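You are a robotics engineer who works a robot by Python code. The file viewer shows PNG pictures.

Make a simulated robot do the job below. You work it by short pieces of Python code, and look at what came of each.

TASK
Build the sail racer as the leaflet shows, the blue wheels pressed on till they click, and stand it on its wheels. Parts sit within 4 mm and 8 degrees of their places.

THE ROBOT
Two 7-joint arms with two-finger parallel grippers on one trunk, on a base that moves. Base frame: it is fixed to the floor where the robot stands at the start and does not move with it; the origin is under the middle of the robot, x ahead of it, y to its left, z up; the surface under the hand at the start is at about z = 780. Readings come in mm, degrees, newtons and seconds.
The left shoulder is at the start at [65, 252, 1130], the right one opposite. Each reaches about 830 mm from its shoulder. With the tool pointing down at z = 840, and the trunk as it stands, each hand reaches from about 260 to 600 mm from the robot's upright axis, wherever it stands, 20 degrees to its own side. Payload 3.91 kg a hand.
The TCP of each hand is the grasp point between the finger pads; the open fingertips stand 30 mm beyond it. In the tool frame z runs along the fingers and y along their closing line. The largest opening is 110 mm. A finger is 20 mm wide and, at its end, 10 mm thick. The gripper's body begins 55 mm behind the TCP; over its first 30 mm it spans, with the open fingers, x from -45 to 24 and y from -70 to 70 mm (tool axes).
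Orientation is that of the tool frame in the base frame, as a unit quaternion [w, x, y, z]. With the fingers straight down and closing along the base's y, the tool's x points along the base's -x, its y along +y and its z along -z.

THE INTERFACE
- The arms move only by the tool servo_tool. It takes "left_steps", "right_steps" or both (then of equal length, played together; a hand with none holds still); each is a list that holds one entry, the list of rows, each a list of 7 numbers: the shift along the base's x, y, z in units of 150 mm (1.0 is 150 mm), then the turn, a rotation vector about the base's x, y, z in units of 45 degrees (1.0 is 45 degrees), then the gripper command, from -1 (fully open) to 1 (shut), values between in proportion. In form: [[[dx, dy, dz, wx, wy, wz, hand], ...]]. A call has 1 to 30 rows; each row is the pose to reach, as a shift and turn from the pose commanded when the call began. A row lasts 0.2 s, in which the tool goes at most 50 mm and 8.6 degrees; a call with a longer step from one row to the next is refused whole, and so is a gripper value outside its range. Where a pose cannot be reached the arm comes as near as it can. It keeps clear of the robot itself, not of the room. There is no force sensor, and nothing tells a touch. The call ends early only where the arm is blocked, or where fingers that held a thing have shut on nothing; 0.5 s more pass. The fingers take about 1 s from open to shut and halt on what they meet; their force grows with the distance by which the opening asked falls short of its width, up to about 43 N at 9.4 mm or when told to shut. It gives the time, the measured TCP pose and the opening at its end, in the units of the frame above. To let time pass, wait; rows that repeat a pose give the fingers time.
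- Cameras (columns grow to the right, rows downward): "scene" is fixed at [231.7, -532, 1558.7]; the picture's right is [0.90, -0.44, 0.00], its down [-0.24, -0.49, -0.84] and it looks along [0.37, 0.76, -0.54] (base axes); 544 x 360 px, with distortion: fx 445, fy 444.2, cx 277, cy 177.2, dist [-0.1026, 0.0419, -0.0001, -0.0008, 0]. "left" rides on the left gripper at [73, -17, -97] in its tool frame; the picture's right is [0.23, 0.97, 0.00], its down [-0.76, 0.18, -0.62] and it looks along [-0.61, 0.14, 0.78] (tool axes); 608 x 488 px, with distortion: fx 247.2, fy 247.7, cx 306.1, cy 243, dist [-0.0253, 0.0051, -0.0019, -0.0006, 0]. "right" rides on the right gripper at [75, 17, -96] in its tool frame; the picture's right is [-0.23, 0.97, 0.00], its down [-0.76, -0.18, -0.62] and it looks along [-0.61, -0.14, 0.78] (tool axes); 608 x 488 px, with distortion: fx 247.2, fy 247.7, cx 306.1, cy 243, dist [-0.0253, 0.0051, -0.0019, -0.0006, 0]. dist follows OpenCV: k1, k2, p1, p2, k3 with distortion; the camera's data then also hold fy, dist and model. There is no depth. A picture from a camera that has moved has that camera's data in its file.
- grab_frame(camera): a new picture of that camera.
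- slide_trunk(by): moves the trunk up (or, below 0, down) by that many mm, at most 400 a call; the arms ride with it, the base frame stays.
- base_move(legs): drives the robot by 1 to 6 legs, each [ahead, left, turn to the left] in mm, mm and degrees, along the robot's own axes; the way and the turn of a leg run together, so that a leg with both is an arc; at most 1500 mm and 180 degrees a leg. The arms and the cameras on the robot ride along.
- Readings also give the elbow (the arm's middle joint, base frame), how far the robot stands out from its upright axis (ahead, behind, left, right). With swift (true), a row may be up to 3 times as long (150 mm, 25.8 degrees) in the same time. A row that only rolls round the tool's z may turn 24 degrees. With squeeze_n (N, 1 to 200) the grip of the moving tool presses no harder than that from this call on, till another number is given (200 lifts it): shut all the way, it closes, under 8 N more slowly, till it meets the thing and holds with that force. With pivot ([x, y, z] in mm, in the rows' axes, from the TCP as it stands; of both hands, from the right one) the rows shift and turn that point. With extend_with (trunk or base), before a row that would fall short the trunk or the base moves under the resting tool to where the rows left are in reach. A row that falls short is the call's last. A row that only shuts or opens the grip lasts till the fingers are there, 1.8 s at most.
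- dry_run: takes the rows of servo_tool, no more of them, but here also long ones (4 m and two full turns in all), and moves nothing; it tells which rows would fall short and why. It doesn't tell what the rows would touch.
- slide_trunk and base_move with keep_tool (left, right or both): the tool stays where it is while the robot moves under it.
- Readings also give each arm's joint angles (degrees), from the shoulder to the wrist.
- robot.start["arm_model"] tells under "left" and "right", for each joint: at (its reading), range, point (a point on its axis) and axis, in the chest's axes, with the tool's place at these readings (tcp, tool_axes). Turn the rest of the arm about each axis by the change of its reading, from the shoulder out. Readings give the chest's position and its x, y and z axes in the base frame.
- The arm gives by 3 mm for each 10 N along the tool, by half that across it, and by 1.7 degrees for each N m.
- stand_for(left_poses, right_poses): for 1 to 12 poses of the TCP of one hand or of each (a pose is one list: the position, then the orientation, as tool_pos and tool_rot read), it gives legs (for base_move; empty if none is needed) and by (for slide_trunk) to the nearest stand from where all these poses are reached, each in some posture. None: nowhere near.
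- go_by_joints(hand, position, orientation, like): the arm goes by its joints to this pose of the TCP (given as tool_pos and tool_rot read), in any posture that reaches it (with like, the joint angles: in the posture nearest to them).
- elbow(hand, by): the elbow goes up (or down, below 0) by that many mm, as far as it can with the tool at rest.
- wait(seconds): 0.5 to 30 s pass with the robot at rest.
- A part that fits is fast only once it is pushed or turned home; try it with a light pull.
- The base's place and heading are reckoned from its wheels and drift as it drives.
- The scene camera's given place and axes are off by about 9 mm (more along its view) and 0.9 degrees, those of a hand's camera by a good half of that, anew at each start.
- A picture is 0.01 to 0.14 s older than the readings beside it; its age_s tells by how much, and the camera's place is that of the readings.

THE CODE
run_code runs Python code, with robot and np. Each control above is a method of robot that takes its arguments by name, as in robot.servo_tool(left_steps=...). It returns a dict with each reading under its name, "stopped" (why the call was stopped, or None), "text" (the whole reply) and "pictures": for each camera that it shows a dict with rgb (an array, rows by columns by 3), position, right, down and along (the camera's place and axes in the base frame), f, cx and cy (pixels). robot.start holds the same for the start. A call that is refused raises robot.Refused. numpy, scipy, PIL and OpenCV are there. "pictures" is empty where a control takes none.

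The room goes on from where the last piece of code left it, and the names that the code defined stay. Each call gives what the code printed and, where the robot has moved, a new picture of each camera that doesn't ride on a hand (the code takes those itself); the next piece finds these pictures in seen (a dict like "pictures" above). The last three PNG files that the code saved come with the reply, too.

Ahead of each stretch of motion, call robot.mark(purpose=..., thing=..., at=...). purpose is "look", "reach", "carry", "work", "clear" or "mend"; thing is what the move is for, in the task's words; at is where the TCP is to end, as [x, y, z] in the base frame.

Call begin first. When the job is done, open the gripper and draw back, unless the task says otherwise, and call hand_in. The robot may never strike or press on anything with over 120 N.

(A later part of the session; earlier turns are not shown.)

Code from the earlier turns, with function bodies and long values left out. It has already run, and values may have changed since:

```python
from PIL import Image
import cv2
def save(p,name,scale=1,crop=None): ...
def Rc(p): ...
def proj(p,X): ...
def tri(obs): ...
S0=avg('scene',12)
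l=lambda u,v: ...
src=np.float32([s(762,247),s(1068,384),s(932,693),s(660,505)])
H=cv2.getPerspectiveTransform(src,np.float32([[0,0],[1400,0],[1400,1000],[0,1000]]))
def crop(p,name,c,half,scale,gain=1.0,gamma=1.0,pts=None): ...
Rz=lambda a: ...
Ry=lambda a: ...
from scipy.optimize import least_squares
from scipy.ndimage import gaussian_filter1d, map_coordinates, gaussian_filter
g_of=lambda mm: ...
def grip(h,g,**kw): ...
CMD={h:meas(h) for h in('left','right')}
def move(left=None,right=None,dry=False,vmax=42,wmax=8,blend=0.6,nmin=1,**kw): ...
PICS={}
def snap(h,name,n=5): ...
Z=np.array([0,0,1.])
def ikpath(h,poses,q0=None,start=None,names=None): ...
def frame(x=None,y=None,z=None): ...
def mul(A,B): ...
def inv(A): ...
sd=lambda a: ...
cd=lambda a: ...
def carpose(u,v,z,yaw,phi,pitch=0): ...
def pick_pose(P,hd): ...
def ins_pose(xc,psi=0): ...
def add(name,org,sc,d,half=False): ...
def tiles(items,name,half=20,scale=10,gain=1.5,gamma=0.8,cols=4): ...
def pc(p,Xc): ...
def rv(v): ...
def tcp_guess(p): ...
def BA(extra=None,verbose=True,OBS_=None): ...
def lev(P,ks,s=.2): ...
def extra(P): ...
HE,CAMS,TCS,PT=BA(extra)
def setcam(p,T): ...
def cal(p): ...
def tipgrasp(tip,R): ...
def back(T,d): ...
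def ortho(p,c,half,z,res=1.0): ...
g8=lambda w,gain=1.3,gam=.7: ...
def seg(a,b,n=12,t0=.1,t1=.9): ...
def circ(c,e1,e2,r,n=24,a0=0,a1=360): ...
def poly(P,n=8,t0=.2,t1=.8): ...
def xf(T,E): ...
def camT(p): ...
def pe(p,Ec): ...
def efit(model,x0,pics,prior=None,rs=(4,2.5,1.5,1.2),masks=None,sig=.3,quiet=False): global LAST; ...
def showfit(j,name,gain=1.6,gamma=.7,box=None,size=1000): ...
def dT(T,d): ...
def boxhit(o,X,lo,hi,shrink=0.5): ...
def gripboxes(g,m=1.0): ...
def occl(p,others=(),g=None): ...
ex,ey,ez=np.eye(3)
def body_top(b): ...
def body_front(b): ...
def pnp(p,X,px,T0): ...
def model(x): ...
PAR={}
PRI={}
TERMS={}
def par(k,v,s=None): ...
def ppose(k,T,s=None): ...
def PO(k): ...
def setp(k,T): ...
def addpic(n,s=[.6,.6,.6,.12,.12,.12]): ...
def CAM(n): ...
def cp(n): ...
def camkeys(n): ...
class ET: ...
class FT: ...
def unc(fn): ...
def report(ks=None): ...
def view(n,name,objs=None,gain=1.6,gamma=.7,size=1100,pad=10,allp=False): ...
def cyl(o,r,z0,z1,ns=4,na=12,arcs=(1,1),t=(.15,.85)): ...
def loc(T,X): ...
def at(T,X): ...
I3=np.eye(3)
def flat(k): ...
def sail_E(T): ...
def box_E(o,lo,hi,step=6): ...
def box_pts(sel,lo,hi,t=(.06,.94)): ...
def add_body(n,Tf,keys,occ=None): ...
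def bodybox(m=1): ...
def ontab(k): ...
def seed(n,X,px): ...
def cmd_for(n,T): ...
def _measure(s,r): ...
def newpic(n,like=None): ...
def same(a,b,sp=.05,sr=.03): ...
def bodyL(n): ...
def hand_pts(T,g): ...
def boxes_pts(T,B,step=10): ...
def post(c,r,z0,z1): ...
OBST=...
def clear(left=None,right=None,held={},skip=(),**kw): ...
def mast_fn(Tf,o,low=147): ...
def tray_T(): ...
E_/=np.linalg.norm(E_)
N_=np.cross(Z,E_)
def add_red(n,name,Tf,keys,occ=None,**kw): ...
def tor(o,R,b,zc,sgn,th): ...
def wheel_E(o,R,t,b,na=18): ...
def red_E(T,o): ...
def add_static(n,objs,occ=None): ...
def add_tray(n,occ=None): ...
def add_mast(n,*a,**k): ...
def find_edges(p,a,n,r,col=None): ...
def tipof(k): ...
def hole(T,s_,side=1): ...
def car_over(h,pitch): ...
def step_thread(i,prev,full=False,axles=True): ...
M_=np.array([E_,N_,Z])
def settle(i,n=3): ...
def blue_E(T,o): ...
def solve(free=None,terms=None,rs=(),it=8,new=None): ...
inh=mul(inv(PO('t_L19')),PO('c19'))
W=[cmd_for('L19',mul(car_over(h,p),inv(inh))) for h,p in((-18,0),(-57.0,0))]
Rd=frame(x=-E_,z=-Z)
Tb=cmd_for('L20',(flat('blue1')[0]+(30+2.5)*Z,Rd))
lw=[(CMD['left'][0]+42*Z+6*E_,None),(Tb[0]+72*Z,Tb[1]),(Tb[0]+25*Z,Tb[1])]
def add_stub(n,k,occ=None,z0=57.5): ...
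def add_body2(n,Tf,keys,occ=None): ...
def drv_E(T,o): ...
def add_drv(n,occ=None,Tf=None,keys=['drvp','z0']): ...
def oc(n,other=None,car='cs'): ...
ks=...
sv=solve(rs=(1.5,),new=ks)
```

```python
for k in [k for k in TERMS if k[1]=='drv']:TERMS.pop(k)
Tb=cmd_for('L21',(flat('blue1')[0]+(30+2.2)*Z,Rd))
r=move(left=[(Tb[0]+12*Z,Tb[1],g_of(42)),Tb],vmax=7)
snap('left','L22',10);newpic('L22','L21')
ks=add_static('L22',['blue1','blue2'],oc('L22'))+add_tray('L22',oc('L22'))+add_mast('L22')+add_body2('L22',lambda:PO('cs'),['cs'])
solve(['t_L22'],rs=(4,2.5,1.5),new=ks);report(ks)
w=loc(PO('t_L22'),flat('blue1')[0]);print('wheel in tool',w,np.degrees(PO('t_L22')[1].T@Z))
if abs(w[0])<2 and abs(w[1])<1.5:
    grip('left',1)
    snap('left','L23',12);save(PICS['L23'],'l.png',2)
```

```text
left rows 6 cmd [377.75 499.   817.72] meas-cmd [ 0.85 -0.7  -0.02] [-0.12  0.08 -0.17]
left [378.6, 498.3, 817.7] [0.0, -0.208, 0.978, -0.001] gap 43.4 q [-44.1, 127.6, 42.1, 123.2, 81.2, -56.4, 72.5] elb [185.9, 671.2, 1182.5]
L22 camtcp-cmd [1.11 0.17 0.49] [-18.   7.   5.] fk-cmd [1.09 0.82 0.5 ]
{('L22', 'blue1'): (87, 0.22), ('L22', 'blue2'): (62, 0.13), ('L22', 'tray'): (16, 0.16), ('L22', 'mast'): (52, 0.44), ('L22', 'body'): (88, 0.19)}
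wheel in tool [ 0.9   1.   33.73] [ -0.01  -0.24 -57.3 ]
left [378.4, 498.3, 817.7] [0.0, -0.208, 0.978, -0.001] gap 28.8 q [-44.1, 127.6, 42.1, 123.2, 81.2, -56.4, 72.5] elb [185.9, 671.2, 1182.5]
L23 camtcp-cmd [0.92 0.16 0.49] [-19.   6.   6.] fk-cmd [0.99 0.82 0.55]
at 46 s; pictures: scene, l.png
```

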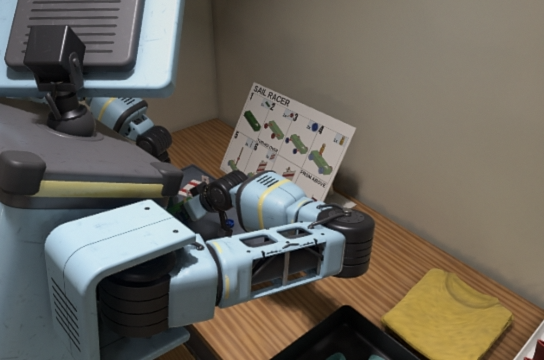

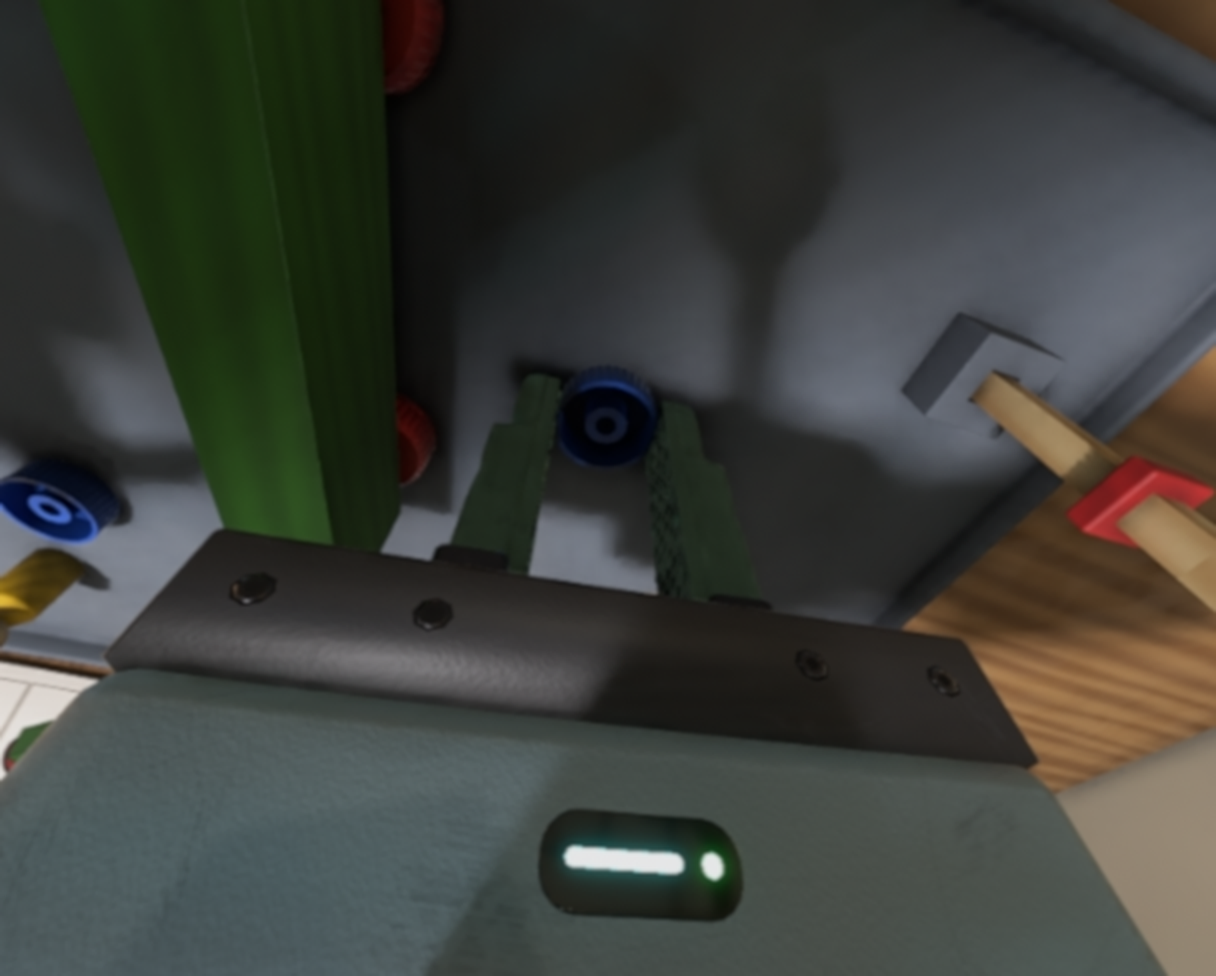

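```python
def add_blue(n,name,Tf,keys,occ=None):
    o=CAM(n)[0];TERMS[(n,name)]=ET(n,lambda:blue_E(Tf(),o),keys+['blue'],occ,sig=.35);return [(n,name)]
newpic('L23','L22');par('blue1b',PAR['blue1']-N_[:2])
ks=add_static('L23',['blue1b','blue2'],oc('L23'))+add_tray('L23',oc('L23'))+add_mast('L23')+add_body2('L23',lambda:PO('cs'),['cs'])
solve(['t_L23','blue1b'],rs=(2.5,1.5),new=ks);report(ks)
wL=mul(inv(PO('t_L23')),flat('blue1b'));print(wL[0])
def over(k,h,n,inh): 
    T=mul((tipof(k)+h*Z,I3),inv(inh));return cmd_for(n,T)
T=over('axF',31,'L23',wL)
lw=[(CMD['left'][0]+85*Z,None),(T[0]+6*Z+25*N_+25*E_,T[1]),T]
clear(left=lw,vmax=20,blend=.5);move(left=lw,dry=True)
robot.mark(purpose='carry',thing='blue wheel',at=over('axF',0,'L23',wL)[0].tolist())
r=move(left=lw,vmax=20,blend=.5)
snap('right','R24',8);snap('left','L24',12)
save(PICS['R24'],'r.png',2);save(PICS['L24'],'l.png',2)
```

```text
{('L23', 'blue1b'): (72, 0.15), ('L23', 'blue2'): (62, 0.16), ('L23', 'tray'): (16, 0.09), ('L23', 'mast'): (54, 0.41), ('L23', 'body'): (94, 0.18)}
[ 0.72  0.06 33.76]
{'hands': [64, 66, 73, 83, 95, 99, 90, 79, 70, 58, 47, 42], 'left-z': (13, 0), 'left-mast': (22, 0), 'left-car': (25, 0)}
dry 7 every row is in reach
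left rows 12 cmd [332.67 405.9  918.48] meas-cmd [-0.17  0.   -0.78] [-0.12  0.08 -0.17]
left [332.5, 405.9, 917.7] [0.0, -0.208, 0.978, -0.001] gap 28.8 q [-31.8, 132.3, 50.6, 142.4, 90.8, -64.6, 91.2] elb [196.2, 651.0, 1240.1]
R24 camtcp-cmd [ 0.88  0.1  -0.29] [ -3. -33.   8.] fk-cmd [2.26 0.26 1.19]
L24 camtcp-cmd [ 0.55  0.51 -2.12] [-21.  -1.  13.] fk-cmd [ 0.51 -0.05 -0.2 ]
at 49 s; pictures: scene, r.png, l.png
```

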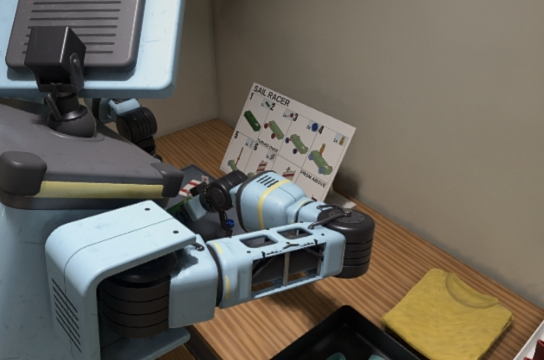

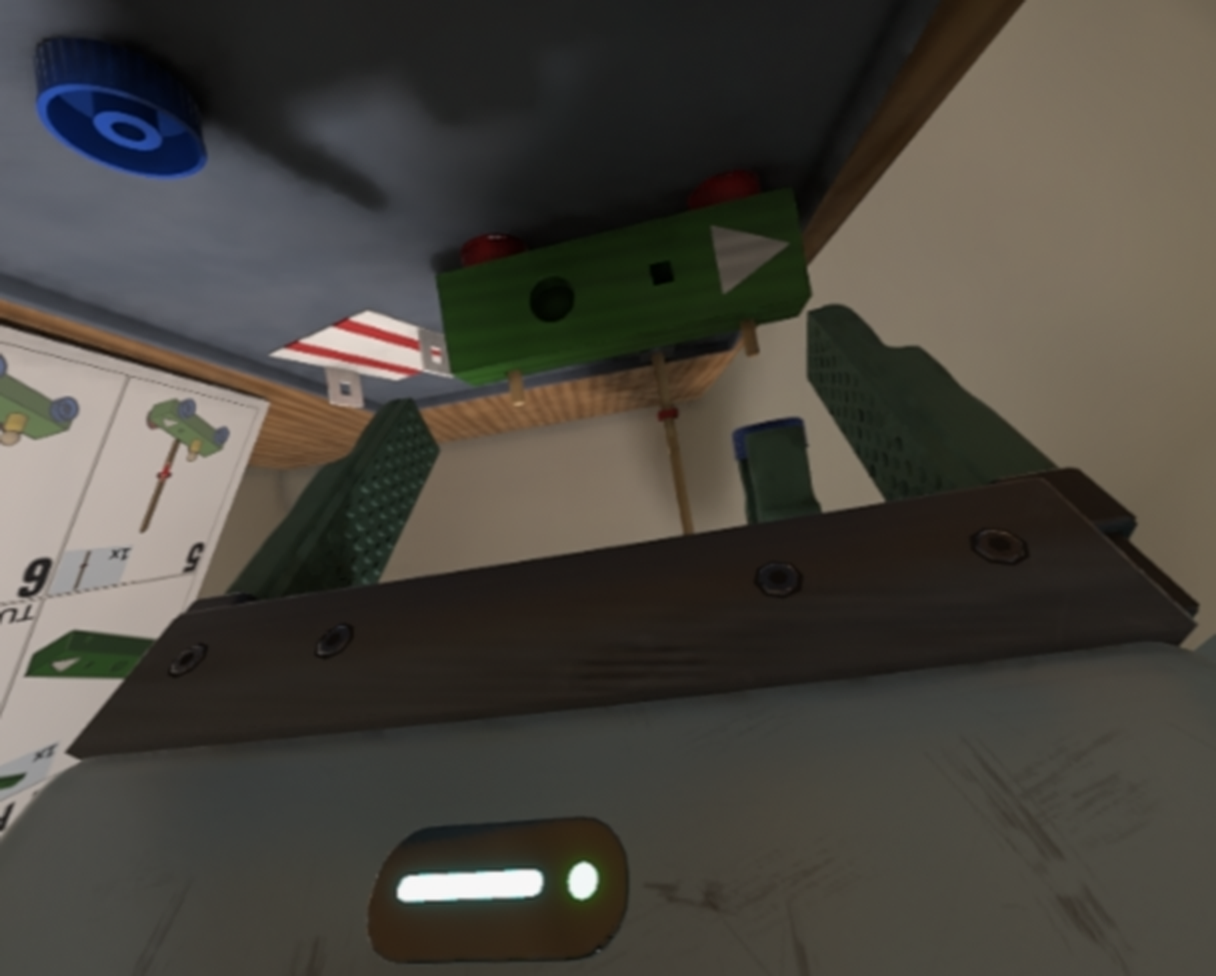

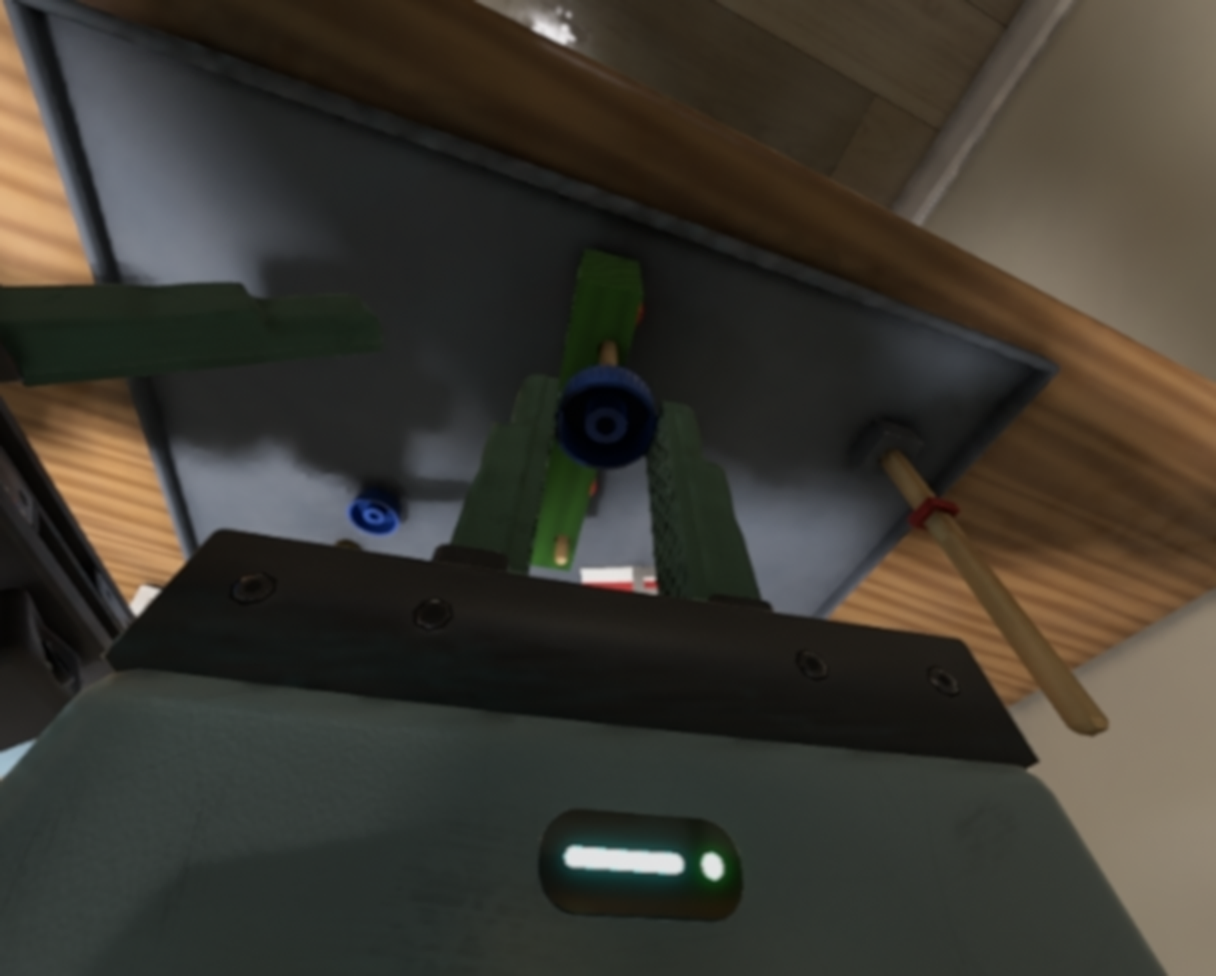

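```python
def disc_occ(T,r,z0,z1): return [((T[0],T[1]@Rz(a_)),[([-r,-r*.27,z0],[r,r*.27,z1])]) for a_ in range(0,180,30)]
def add_wheelsil(n,name,Tf,keys,occ=None):
    o=loc(Tf(),CAM(n)[0]);TERMS[(n,name)]=ET(n,lambda:xf(Tf(),np.vstack([cyl(o,PAR['blue'][0],0,12.4,8,0,(0,0),(.15,.9)),wheel_E(o,PAR['blue'][0],PAR['blue'][1],.7,30)[6:36]])),keys+['blue'],occ,sig=.35);return [(n,name)]
ppose('wL',wL,[2,2,2,1,1,.01])
TERMS[('tie','wL')]=FT(lambda:same(mul(inv(PO('t_L23')),flat('blue1b')),PO('wL'),.08,np.array([.3,.3,5])),['t_L23','blue1b','z0','wL'])
def step_wheel(i,pl_,pr_,w,ax,stat=['blue2'],full=False,stubs=('axF','axR'),extra=lambda:[]):
    nl,nr='L%d'%i,'R%d'%i;newpic(nl,'L%d'%pl_);newpic(nr,'R%d'%pr_)
    W=lambda:mul(PO('t_'+nl),PO(w));wo=lambda:disc_occ(W(),15.3,-.7,13.4)+extra()
    ol=lambda:oc(nl,nr)()+wo();orr=lambda:oc(nr,nl)()+wo();ol0=lambda:oc(nl,nr,None)()+wo();or0=lambda:oc(nr,nl,None)()+wo()
    ks=add_static(nl,stat+['sail'],ol)+add_tray(nl,ol)+add_mast(nl,ol)+add_static(nr,stat+['sail'],orr)+add_tray(nr,orr)+add_mast(nr,orr)
    ks+=add_body2(nl,lambda:PO('cs'),['cs'],ol0)+add_body2(nr,lambda:PO('cs'),['cs'],or0)
    solve(['t_'+nl,'t_'+nr],rs=(4,2.5,1.5),new=ks)
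    for k in stubs:ks+=add_stub(nl,k,ol0)+add_stub(nr,k,or0)
    ks+=add_blue(nl,'w',W,[w])+add_wheelsil(nr,'w',W,[w,'t_'+nl],lambda:[(PO('t_'+nl),gripboxes(29,.2))])
    solve(['t_'+nl,'t_'+nr,w,ax],rs=(2,1.3),new=ks)
    if full:solve(rs=(1.3,),new=ks)
    report(ks)
    print('wheel-tip',*unc(lambda:M_@(W()[0]-tipof(ax))),'tilt',np.degrees(M_[:2]@W()[1][:,2]),'act-cmd',M_@(PO('t_'+nl)[0]-CMD['left'][0]),PAR['t_'+nl],PAR['t_'+nr],PO(w)[0])
step_wheel(24,23,21,'wL','axF',full=True)
print(PAR['axF'],PAR['axR'],PAR['he_left'])
view('L24','a.png',objs=['w','body','axF','axR'],gain=2.5,size=1200);view('R24','b.png',objs=['w','axF'],size=900)
```

```text
{('L24', 'blue2'): (83, 0.26), ('L24', 'sail'): (13, 0.18), ('L24', 'tray'): (44, 0.16), ('L24', 'mast'): (102, 0.15), ('R24', 'blue2'): (81, 0.1), ('R24', 'sail'): (70, 0.12), ('R24', 'tray'): (66, 0.16), ('R24', 'mast'): (107, 0.19), ('L24', 'body'): (71, 0.24), ('R24', 'body'): (226, 0.18), ('L24', 'axF'): (9, 0.27), ('R24', 'axF'): (33, 0.17), ('L24', 'axR'): (34, 0.59), ('R24', 'axR'): (32, 0.3), ('L24', 'w'): (56, 0.18), ('R24', 'w'): (38, 0.17)}
wheel-tip [ 0.18  0.32 30.08] [0.1  0.12 0.1 ] tilt [ 0.02 -0.18] act-cmd [ 0.45  0.84 -0.38] [-0.12  0.7   1.06 -0.04  0.04 -0.08] [ 0.76 -0.23  0.22 -0.01  0.05  0.04] [ 0.71  0.06 33.71]
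[332.05 406.13] [426.76 447.95] [ 2.49  2.63 -4.92  0.11  0.04  0.32]
a.png px = (262,114)+uv/6
b.png px = (355,152)+uv/10
at 49 s; pictures: a.png, b.png
```

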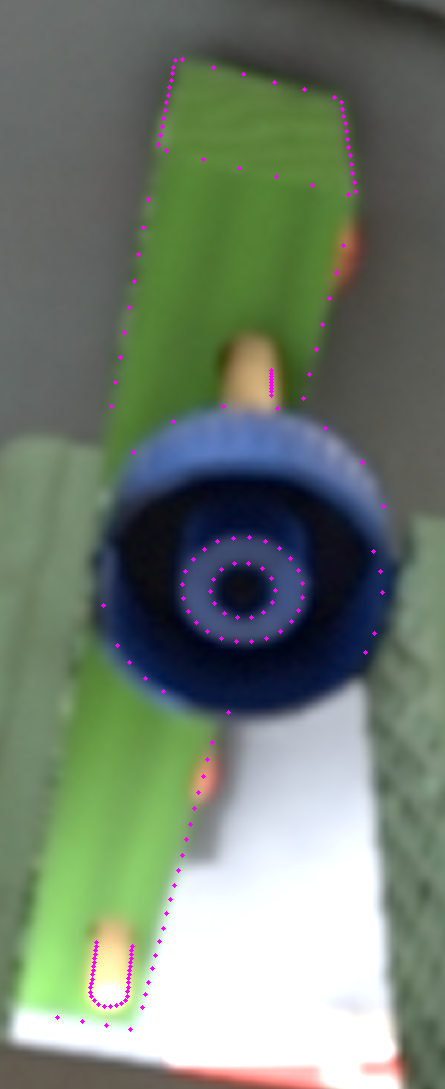

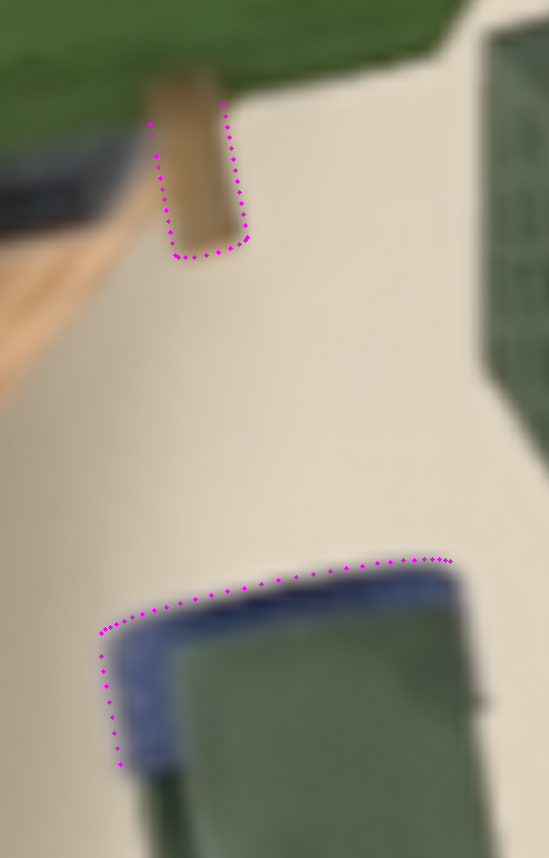

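```python
t=TERMS[('L24','axF')];print(t.w,t.raw())
c=cp('L24');g=np.linspace(-6,6,49)
for z in(59,62,65):
    px=proj(c,flat('axF')[0]+z*Z+g[:,None]*N_);I=map_coordinates((c['f32'][...,0]/255)**2.2,[px[:,1],px[:,0]],order=3);I=I-np.linspace(I[0],I[-1],49);print(z,(I*g).sum()/I.sum(),g[I>I.max()*.4][[0,-1]])
r=move(left=[(CMD['left'][0]-.18*E_-.3*N_-28.4*Z,None)],vmax=6)
snap('right','R25',8);snap('left','L25',12);step_wheel(25,24,24,'wL','axF')
```

```text
[0.   0.   0.   0.   0.   0.   0.   0.   0.   0.   0.   0.   0.58 0.51
 0.48 0.46 0.46 0.46 0.46 0.46 0.47 0.   0.   0.   0.   0.   0.   0.
 0.   0.   0.   0.   0.   0.  ] [ 2.65  2.65  2.65  2.65  2.65  2.65  2.64  2.64  2.64  2.64  0.87  0.73
  0.11  0.15  0.19  0.23  0.27  0.29  0.31  0.34  0.39  0.44  0.48  0.52
  0.68  2.72 -0.83  2.9   3.    3.08  3.14  3.18  0.31 -0.49]
59 1.0411622111364776 [-1.25  3.25]
62 1.0273491092404312 [-1.5  3.5]
65 1.0221618969447561 [-1.5  3.5]
left rows 7 cmd [332.63 405.55 890.08] meas-cmd [-0.43  0.95 -1.48] [-0.12  0.08 -0.17]
left [332.2, 406.5, 888.6] [0.0, -0.208, 0.978, -0.001] gap 28.8 q [-35.7, 133.8, 47.9, 141.6, 84.7, -62.1, 93.7] elb [211.6, 648.6, 1226.1]
R25 camtcp-cmd [ 0.9   0.11 -0.18] [ -2. -34.   7.] fk-cmd [2.32 0.25 1.19]
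L25 camtcp-cmd [-0.4   2.06  0.55] [-13.  -1.   1.] fk-cmd [ 0.6   0.54 -0.22]
{('L25', 'blue2'): (38, 0.43), ('L25', 'tray'): (26, 0.13), ('L25', 'mast'): (96, 0.17), ('R25', 'blue2'): (81, 0.09), ('R25', 'sail'): (71, 0.12), ('R25', 'tray'): (66, 0.14), ('R25', 'mast'): (112, 0.2), ('L25', 'body'): (64, 0.17), ('R25', 'body'): (228, 0.17), ('R25', 'axF'): (20, 0.15), ('R25', 'axR'): (32, 0.37), ('L25', 'w'): (57, 0.17), ('R25', 'w'): (33, 0.12)}
wheel-tip [0.18 0.68 1.67] [0.08 0.09 0.08] tilt [-0.03 -0.19] act-cmd [ 0.63  1.49 -0.39] [ 0.39  0.12  0.07 -0.1   0.05 -0.06] [ 0.78 -0.23  0.17 -0.03  0.06 -0.04] [ 0.7   0.08 33.71]
at 51 s; pictures: scene
```

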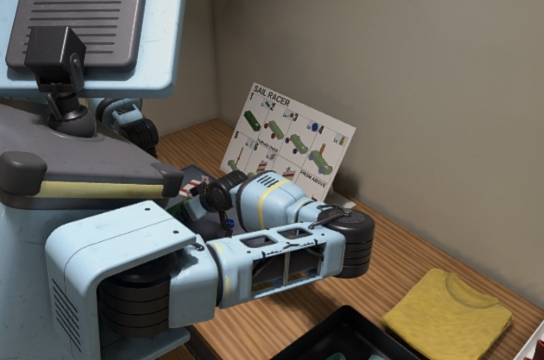

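```python
c=cp('L24');hc=hole(PO('cs'),1,-1)
crop(c,'a.png',(304,178),(16,14),30,2.5,.8,np.vstack([proj(c,circ(hc,ex,ey,3.75,30)[:,:3])]+[proj(c,[flat('axF')[0]+z*Z+s_*3*N_ for z in range(57,68)]) for s_ in(1,-1)]))
g=np.linspace(-6,6,25)
for z in(62,):
    px=proj(c,flat('axF')[0]+z*Z+g[:,None]*N_);I=np.stack([map_coordinates((c['f32'][...,k]/255)**2.2,[px[:,1],px[:,0]],order=3) for k in range(3)],1)*1000
    print(np.c_[g,I])
crop(PICS['R25'],'b.png',(378,180),(35,35),12,1.6,.7)
for n in('R16','R19','R20','R21','R24','R25'):
    par('tmp',PAR['axF'],3);k=add_stub(n,'tmp',None if n!='R25' else lambda:disc_occ(mul(PO('t_L25'),PO('wL')),15.3,-.7,13.4));TERMS[('tie','tmp')]=FT(lambda:[(PAR['tmp']-PAR['axF'])@N_[:2]/.01],['tmp']);solve(['tmp'],rs=(2,1.3));print(n,(PAR['tmp']-PAR['axF'])@E_[:2]);TERMS.pop(k[0]);TERMS.pop(('tie','tmp'))
```

```text
a.png px = (288,164)+uv/30
[[-6.    2.31  9.17  0.54]
 [-5.5   2.21  8.95  0.51]
 [-5.    2.19  8.54  0.46]
 [-4.5   2.09  7.4   0.36]
 [-4.    1.87  5.51  0.18]
 [-3.5   2.31  4.44  0.09]
 [-3.    4.91  5.19  0.35]
 [-2.5  10.76  7.94  1.19]
 [-2.   19.62 11.99  2.7 ]
 [-1.5  30.3  17.11  4.78]
 [-1.   41.08 22.79  7.07]
 [-0.5  50.15 27.75  8.93]
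 [ 0.   57.44 31.93 10.46]
 [ 0.5  64.03 35.85 12.03]
 [ 1.   69.45 39.15 13.31]
 [ 1.5  72.12 41.03 14.15]
 [ 2.   71.13 41.3  14.57]
 [ 2.5  63.97 38.32 13.43]
 [ 3.   49.25 30.73 10.03]
 [ 3.5  30.08 20.14  5.33]
 [ 4.   14.26 10.97  1.83]
 [ 4.5   5.25  5.43  0.33]
 [ 5.    1.98  3.56  0.03]
 [ 5.5   1.27  3.46  0.1 ]
 [ 6.    1.14  3.69  0.18]]
b.png px = (343,145)+uv/12
R16 0.3794939158667186
R19 0.012623310430600342
R20 -0.25692440526960936
R21 0.004669880933123287
R24 -0.014566018456815181
R25 0.06376893501719906
at 51 s; pictures: a.png, b.png
```

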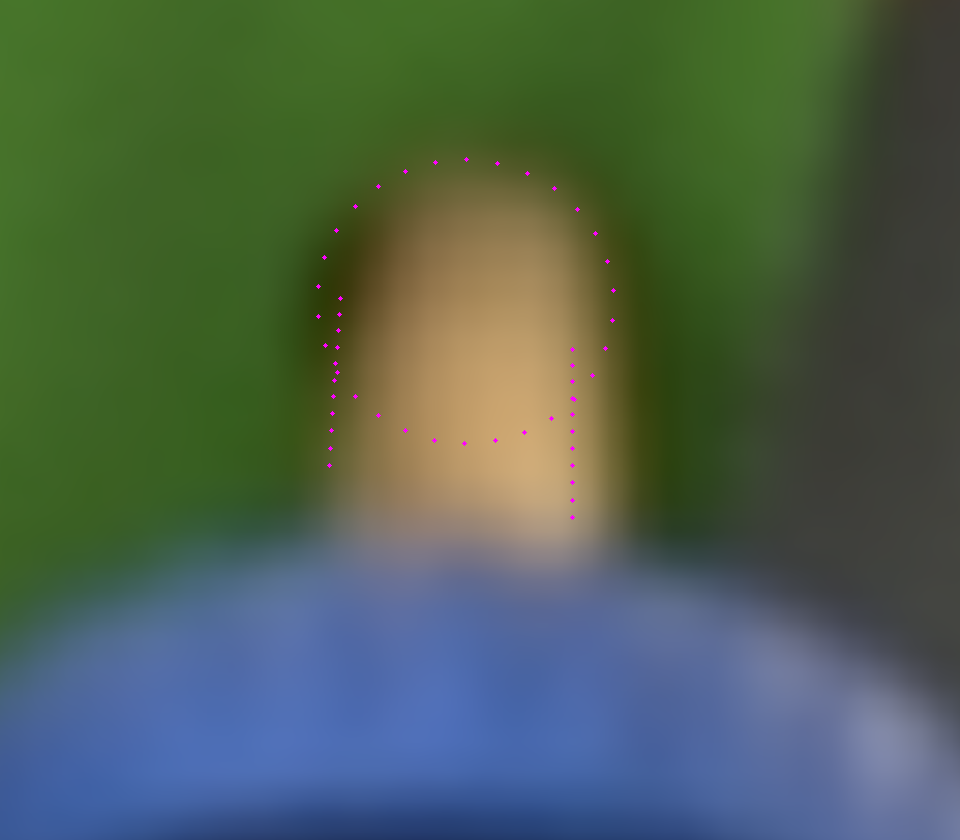

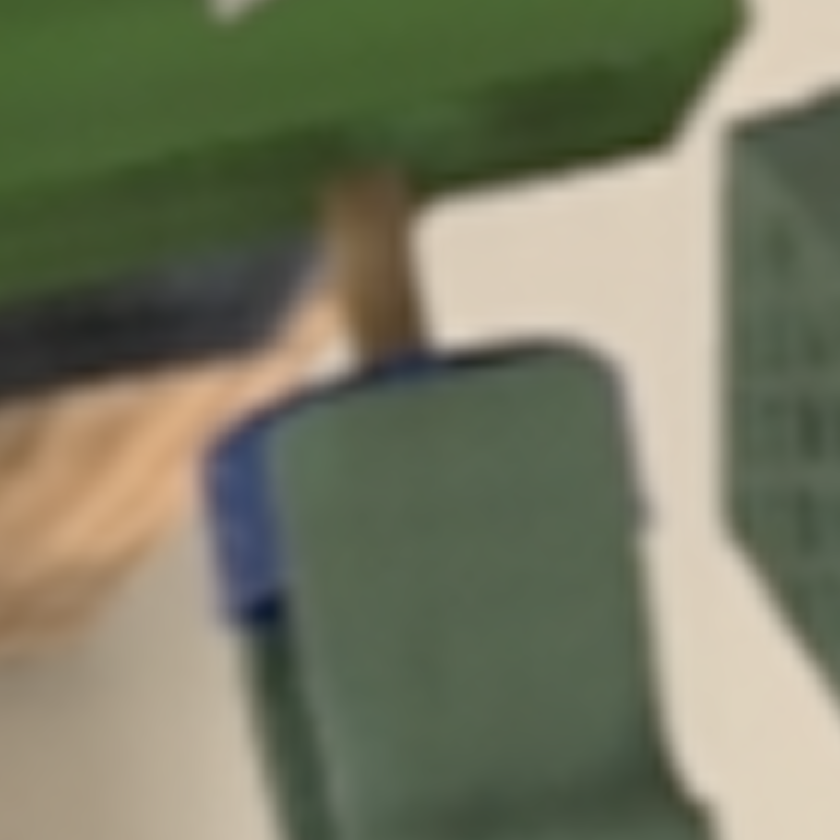

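```python
TERMS.pop(('L20','axF'));PAR['axF']+=.45*N_[:2]-.07*E_[:2];PRI['axF']=(PAR['axF'].copy(),np.array([.15,.15]))
robot.mark(purpose='work',thing='blue wheel',at=(CMD['left'][0]-14*Z).tolist())
p0=CMD['left'][0]-.2*E_-.25*N_
r=move(left=[(p0-.5*Z,None),(p0-4.5*Z,None)],vmax=1.5,blend=.1)
snap('right','R26',8);snap('left','L26',12);step_wheel(26,25,25,'wL','axF',stubs=('axR',))
crop(PICS['R26'],'b.png',(378,170),(35,35),12,1.6,.7)
```

```text
left rows 5 cmd [332.55 405.24 885.58] meas-cmd [ 0.45 -0.34 -0.18] [-0.12  0.08 -0.17]
left [333.0, 404.9, 885.4] [0.0, -0.208, 0.978, -0.001] gap 28.8 q [-36.4, 134.3, 47.7, 141.4, 83.8, -61.7, 94.3] elb [213.4, 650.5, 1223.7]
R26 camtcp-cmd [ 0.9   0.11 -0.19] [ -3. -34.   7.] fk-cmd [2.27 0.35 1.18]
L26 camtcp-cmd [ 0.16  0.62 -0.49] [-22.   5.   2.] fk-cmd [ 1.2  -0.32  0.11]
{('L26', 'blue2'): (17, 0.23), ('L26', 'tray'): (25, 0.23), ('L26', 'mast'): (95, 0.15), ('R26', 'blue2'): (81, 0.1), ('R26', 'sail'): (70, 0.13), ('R26', 'tray'): (61, 0.13), ('R26', 'mast'): (112, 0.21), ('L26', 'body'): (57, 0.25), ('R26', 'body'): (228, 0.2), ('R26', 'axR'): (33, 0.3), ('L26', 'w'): (59, 0.18), ('R26', 'w'): (31, 0.11)}
wheel-tip [-0.45 -0.11 -2.73] [0.09 0.12 0.08] tilt [-0.04 -0.19] act-cmd [ 0.18  1.22 -0.29] [-0.63  1.05  0.05 -0.11  0.06 -0.11] [ 0.59 -0.19  0.23 -0.04  0.05 -0.08] [ 0.68  0.09 33.71]
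b.png px = (343,135)+uv/12
at 52 s; pictures: scene, b.png
```

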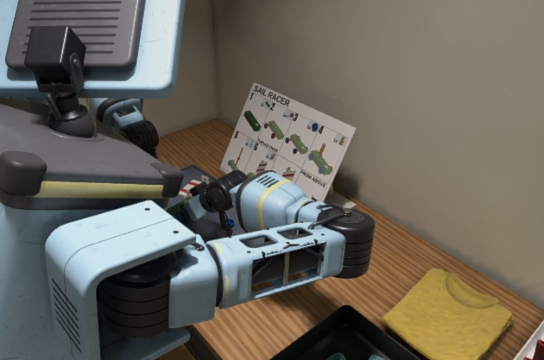

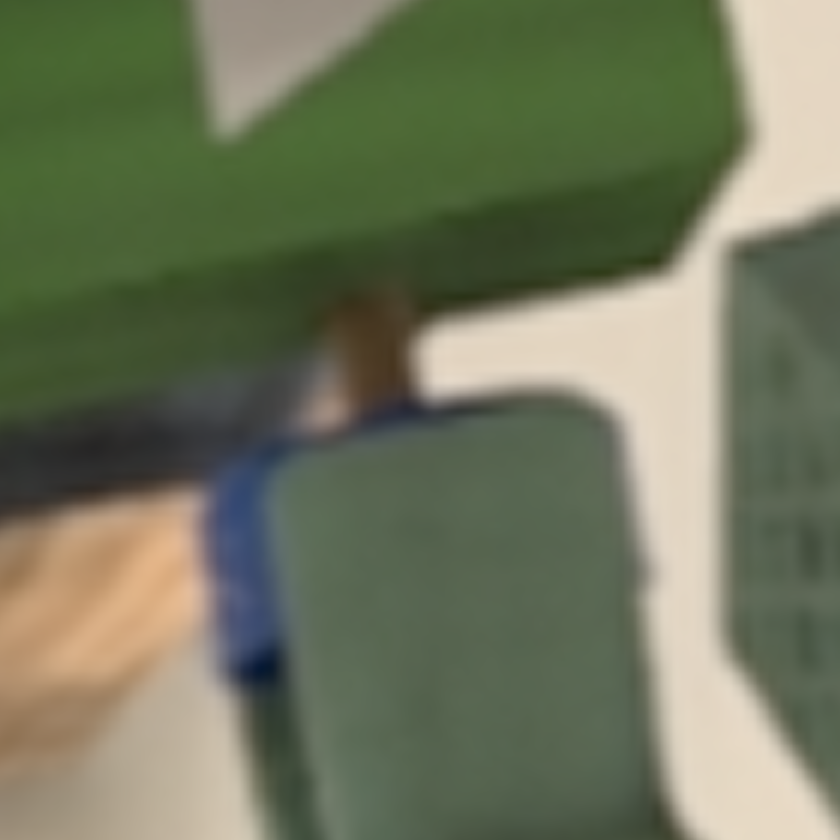

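```python
r=move(left=[(CMD['left'][0]+.3*E_-10*Z,None)],vmax=2.5)
snap('right','R27',8);snap('left','L27',12);step_wheel(27,26,26,'wL','axF',stubs=('axR',))
crop(PICS['R27'],'b.png',(378,160),(35,35),12,1.6,.7);crop(PICS['L27'],'a.png',(304,200),(45,55),9,2.5,.7)
```

```text
left rows 6 cmd [332.82 405.36 875.58] meas-cmd [-0.52 -0.36  2.52] [ 0.02 -0.   -0.17]
left [332.3, 405.0, 878.1] [0.001, -0.208, 0.978, 0.0] gap 28.8 q [-37.4, 134.7, 47.0, 141.1, 82.3, -61.2, 94.9] elb [219.3, 648.8, 1219.7]
R27 camtcp-cmd [ 0.58 -0.09 -0.06] [ -0. -36.   8.] fk-cmd [1.97 0.15 1.5 ]
L27 camtcp-cmd [-0.59  1.59  4.1 ] [-8.  8.  5.] fk-cmd [ 0.2  -0.12  3.03]
{('L27', 'blue2'): (7, 0.47), ('L27', 'tray'): (21, 0.31), ('L27', 'mast'): (89, 0.11), ('R27', 'blue2'): (82, 0.08), ('R27', 'sail'): (70, 0.12), ('R27', 'tray'): (59, 0.2), ('R27', 'mast'): (114, 0.22), ('L27', 'body'): (58, 0.25), ('R27', 'body'): (222, 0.19), ('R27', 'axR'): (33, 0.24), ('L27', 'w'): (59, 0.2), ('R27', 'w'): (26, 0.45)}
wheel-tip [ 0.01  0.3  -9.1 ] [0.09 0.12 0.11] tilt [-0.09 -0.14] act-cmd [0.32 1.62 3.34] [ 0.19  1.    0.03 -0.23  0.09 -0.23] [ 0.82 -0.1   0.33 -0.09  0.13 -0.04] [ 0.66  0.09 33.71]
b.png px = (343,125)+uv/12
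a.png px = (259,145)+uv/9
at 53 s; pictures: scene, b.png, a.png
```

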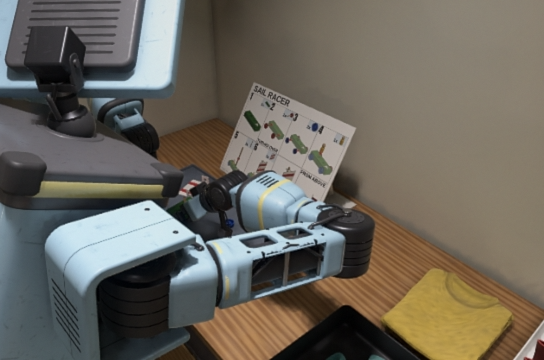

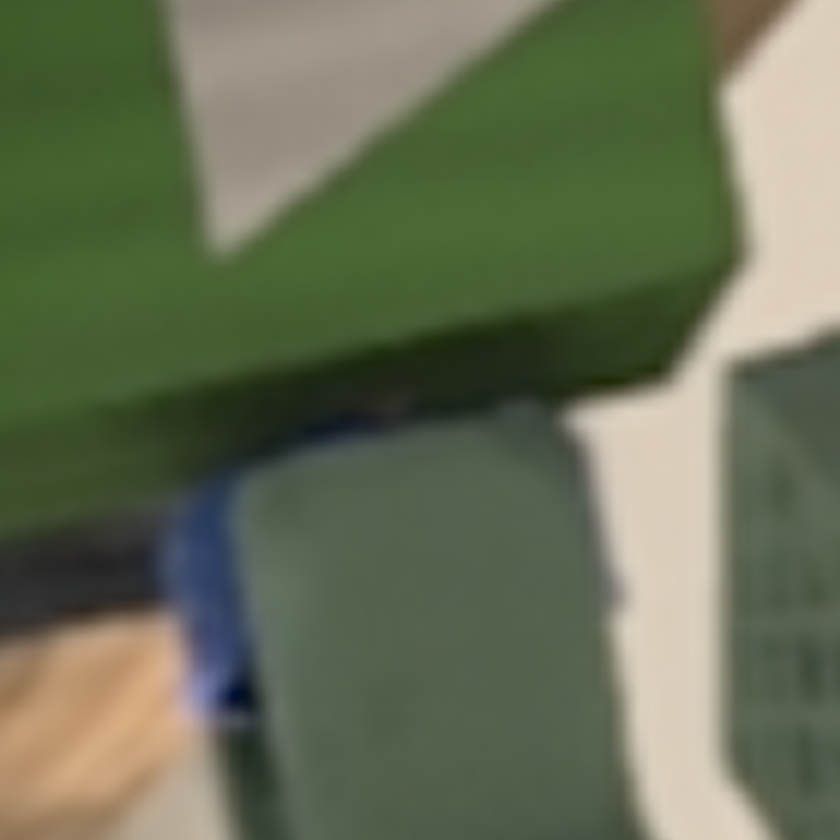

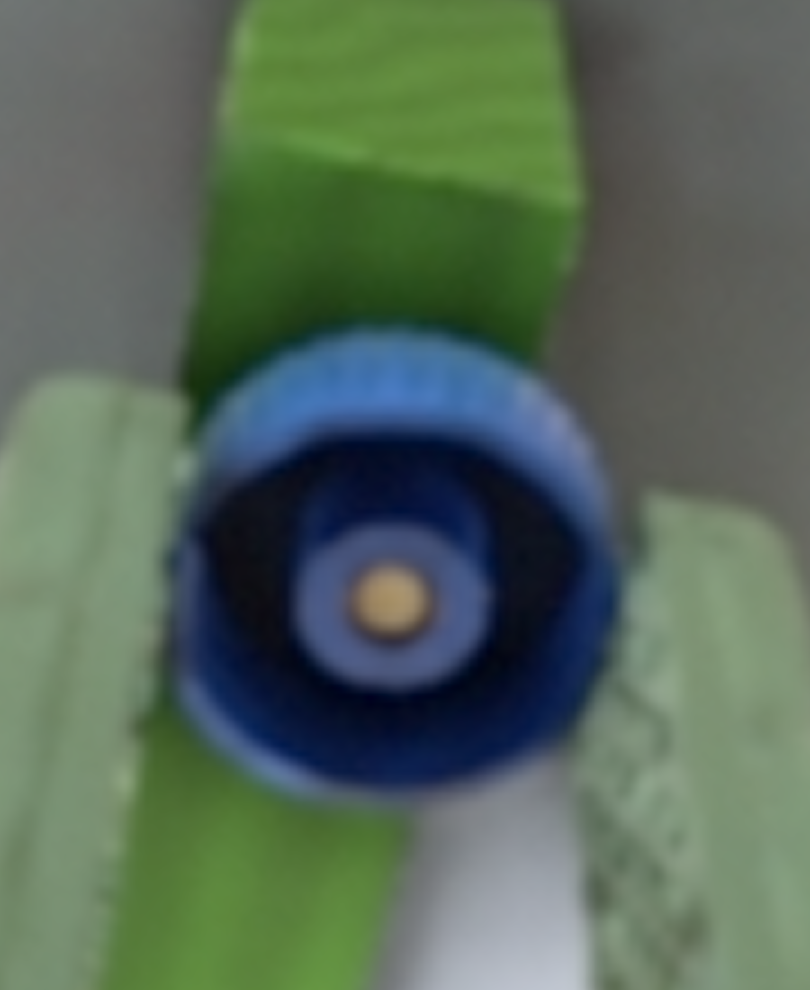

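```python
r=move(left=[(CMD['left'][0]-6*Z,None)],vmax=2.5)
print(r['text'][-200:])
snap('right','R28',8);snap('left','L28',12);step_wheel(28,27,27,'wL','axF',stubs=('axR',))
tiles([(PICS[n],(372,130)) for n in('R26','R27','R28')],'b.png',half=55,scale=5,gain=1.8,gamma=.7,cols=3);tiles([(PICS[n],(303,208)) for n in('L26','L27','L28')],'a.png',half=30,scale=9,gain=2.5,gamma=.7,cols=3)
```

```text
left rows 4 cmd [332.82 405.36 869.58] meas-cmd [-0.32 -0.56  8.42] [ 0.1   0.13 -0.28]
left [332.5, 404.8, 878.0] [0.0, -0.207, 0.978, 0.001] gap 28.8 q [-37.4, 134.9, 47.0, 140.9, 82.3, -61.2, 94.8] elb [217.2, 648.7, 1220.1]
 heading: [98.4, 97.6, 20.3]
stands out: [460.0, 294.0, 549.0, 398.0]
chest position: [143.1, 116.0, 1141.0]
chest axes: [[0.8346, 0.3069, -0.4574], [-0.345, 0.9386, 0.0003], [0.4294, 0.1575, 0.8893]]
R28 camtcp-cmd [ 0.26 -1.3  -0.38] [ -4. -28.   9.] fk-cmd [ 0.74 -1.24  0.51]
L28 camtcp-cmd [-0.31  1.31 10.  ] [ 5.  8. -3.] fk-cmd [ 0.75 -0.79  9.21]
{('L28', 'blue2'): (5, 0.16), ('L28', 'tray'): (21, 0.33), ('L28', 'mast'): (87, 0.11), ('R28', 'blue2'): (80, 0.1), ('R28', 'sail'): (70, 0.13), ('R28', 'tray'): (60, 0.23), ('R28', 'mast'): (114, 0.21), ('L28', 'body'): (58, 0.36), ('R28', 'body'): (221, 0.2), ('R28', 'axR'): (30, 0.17), ('L28', 'w'): (59, 0.22), ('R28', 'w'): (23, 0.39)}
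wheel-tip [ 0.09  0.11 -9.29] [0.09 0.12 0.12] tilt [-0.22 -0.22] act-cmd [0.33 1.35 9.14] [ 0.08  0.99 -0.07 -0.18  0.   -0.23] [ 0.11  0.34  0.31 -0.05  0.13 -0.03] [ 0.64  0.09 33.71]
tile 0 (317, 75)
tile 1 (317, 75)
tile 2 (317, 75)
tile 0 (273, 178)
tile 1 (273, 178)
tile 2 (273, 178)
at 54 s; pictures: scene, b.png, a.png
```

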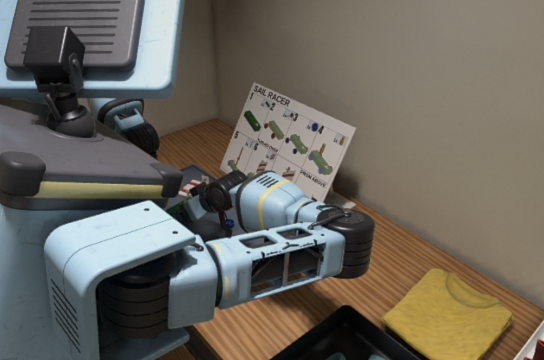

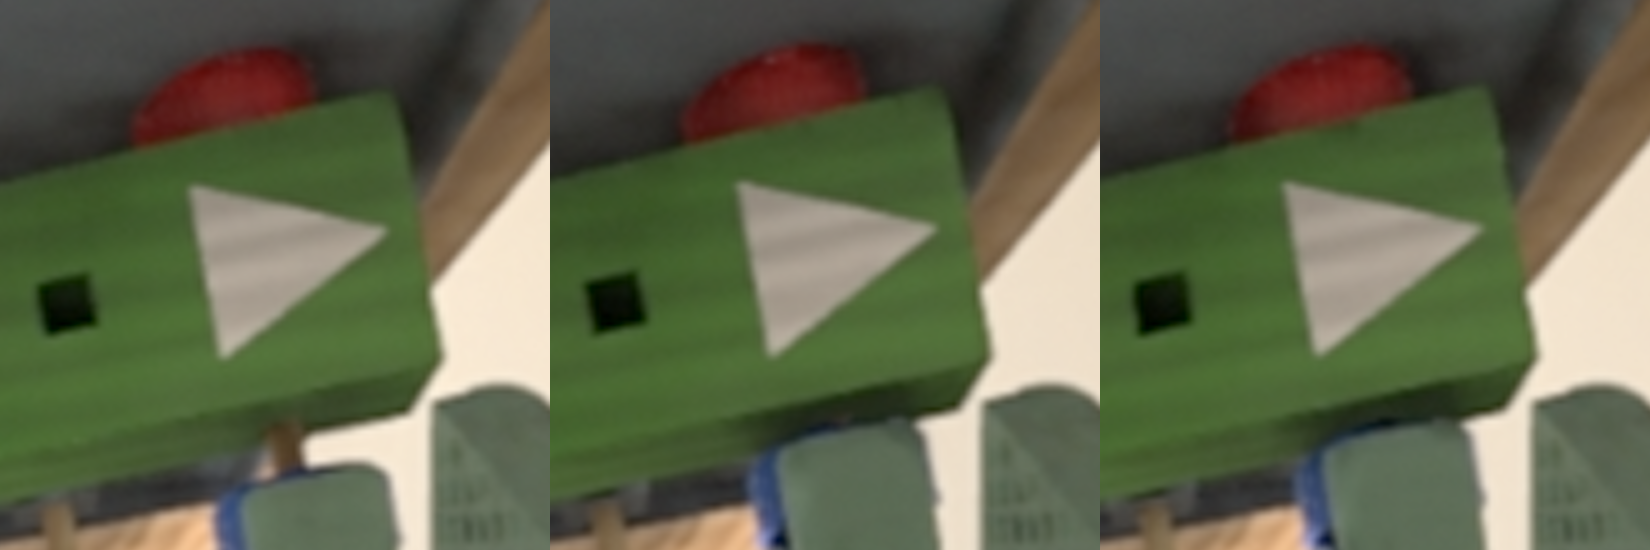

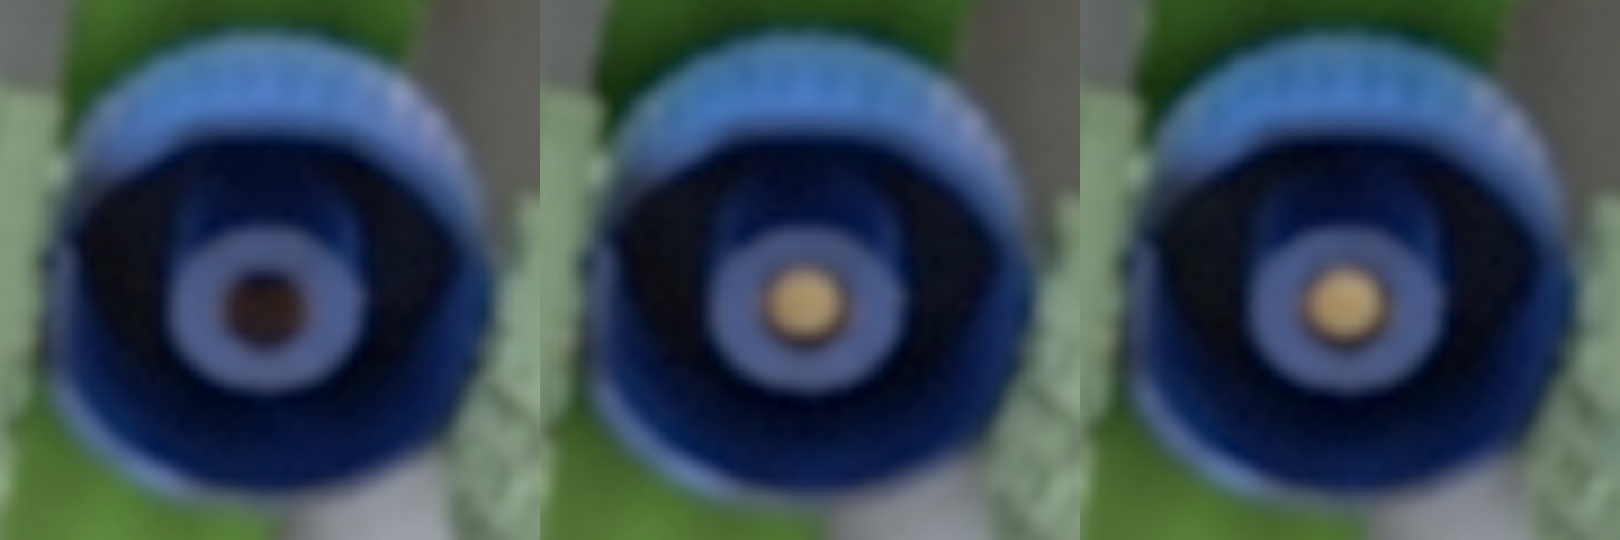

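```python
# leaflet plane from the scene camera + triangulated points
Sc=setcam(S0,CAMS['S0'])
A1=tri([(cp('L6'),l(552,568)),(Sc,cv2.perspectiveTransform(np.float32([[[1140,797]]]),np.linalg.inv(H))[0,0])]);print(A1)
def lp(x): 
    R=Rz(x[3])@Ry(x[4]);return np.array([x[:3]+R@np.array([0,-a*x[5],b*x[6]]) for a,b in((0,1),(1,1),(1,0),(0,0),(1140/1400,1-.797))]),R
rr=least_squares(lambda x:np.r_[(proj(Sc,lp(x)[0][:4])-src).ravel(),(lp(x)[0][3]-PT['leafL'])/3,(lp(x)[0][4]-A1[0])/3],np.r_[PT['leafL'],15,20,420,297.]);print(rr.x,rr.fun)
LP,LR=lp(rr.x)
def leafview(p,c,hx=50,hy=35,res=.125):
    X,Y=np.meshgrid(np.arange(-hx,hx,res),np.arange(-hy,hy,res));W=c-X[...,None]*LR[:,1]-Y[...,None]*LR[:,2];px=pc(p,(W-p['position'])@Rc(p)).astype(np.float32)
    return cv2.remap(p['f32'],px[...,0],px[...,1],cv2.INTER_CUBIC)
c=LP[4]-16*LR[:,1]
ims=[leafview(cp(n),c) for n in('L6','L9','L2')]+[leafview(Sc,c)]
Image.fromarray(g8(np.vstack([np.hstack(ims[:2]),np.hstack(ims[2:])]),1.2,1.6)).save('a.png')
```

```text
(array([716.31, 330.57, 839.59]), [array([ 0., -0.]), array([ 0., -0.])])
[596.95 654.94 783.33  15.47  29.37 420.45 298.37] [-0.48 -0.68  0.34  0.4  -0.29  0.57  0.15 -0.48  0.1  -0.69  1.07  0.21
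  0.78 -1.16]
at 54 s; pictures: a.png
```

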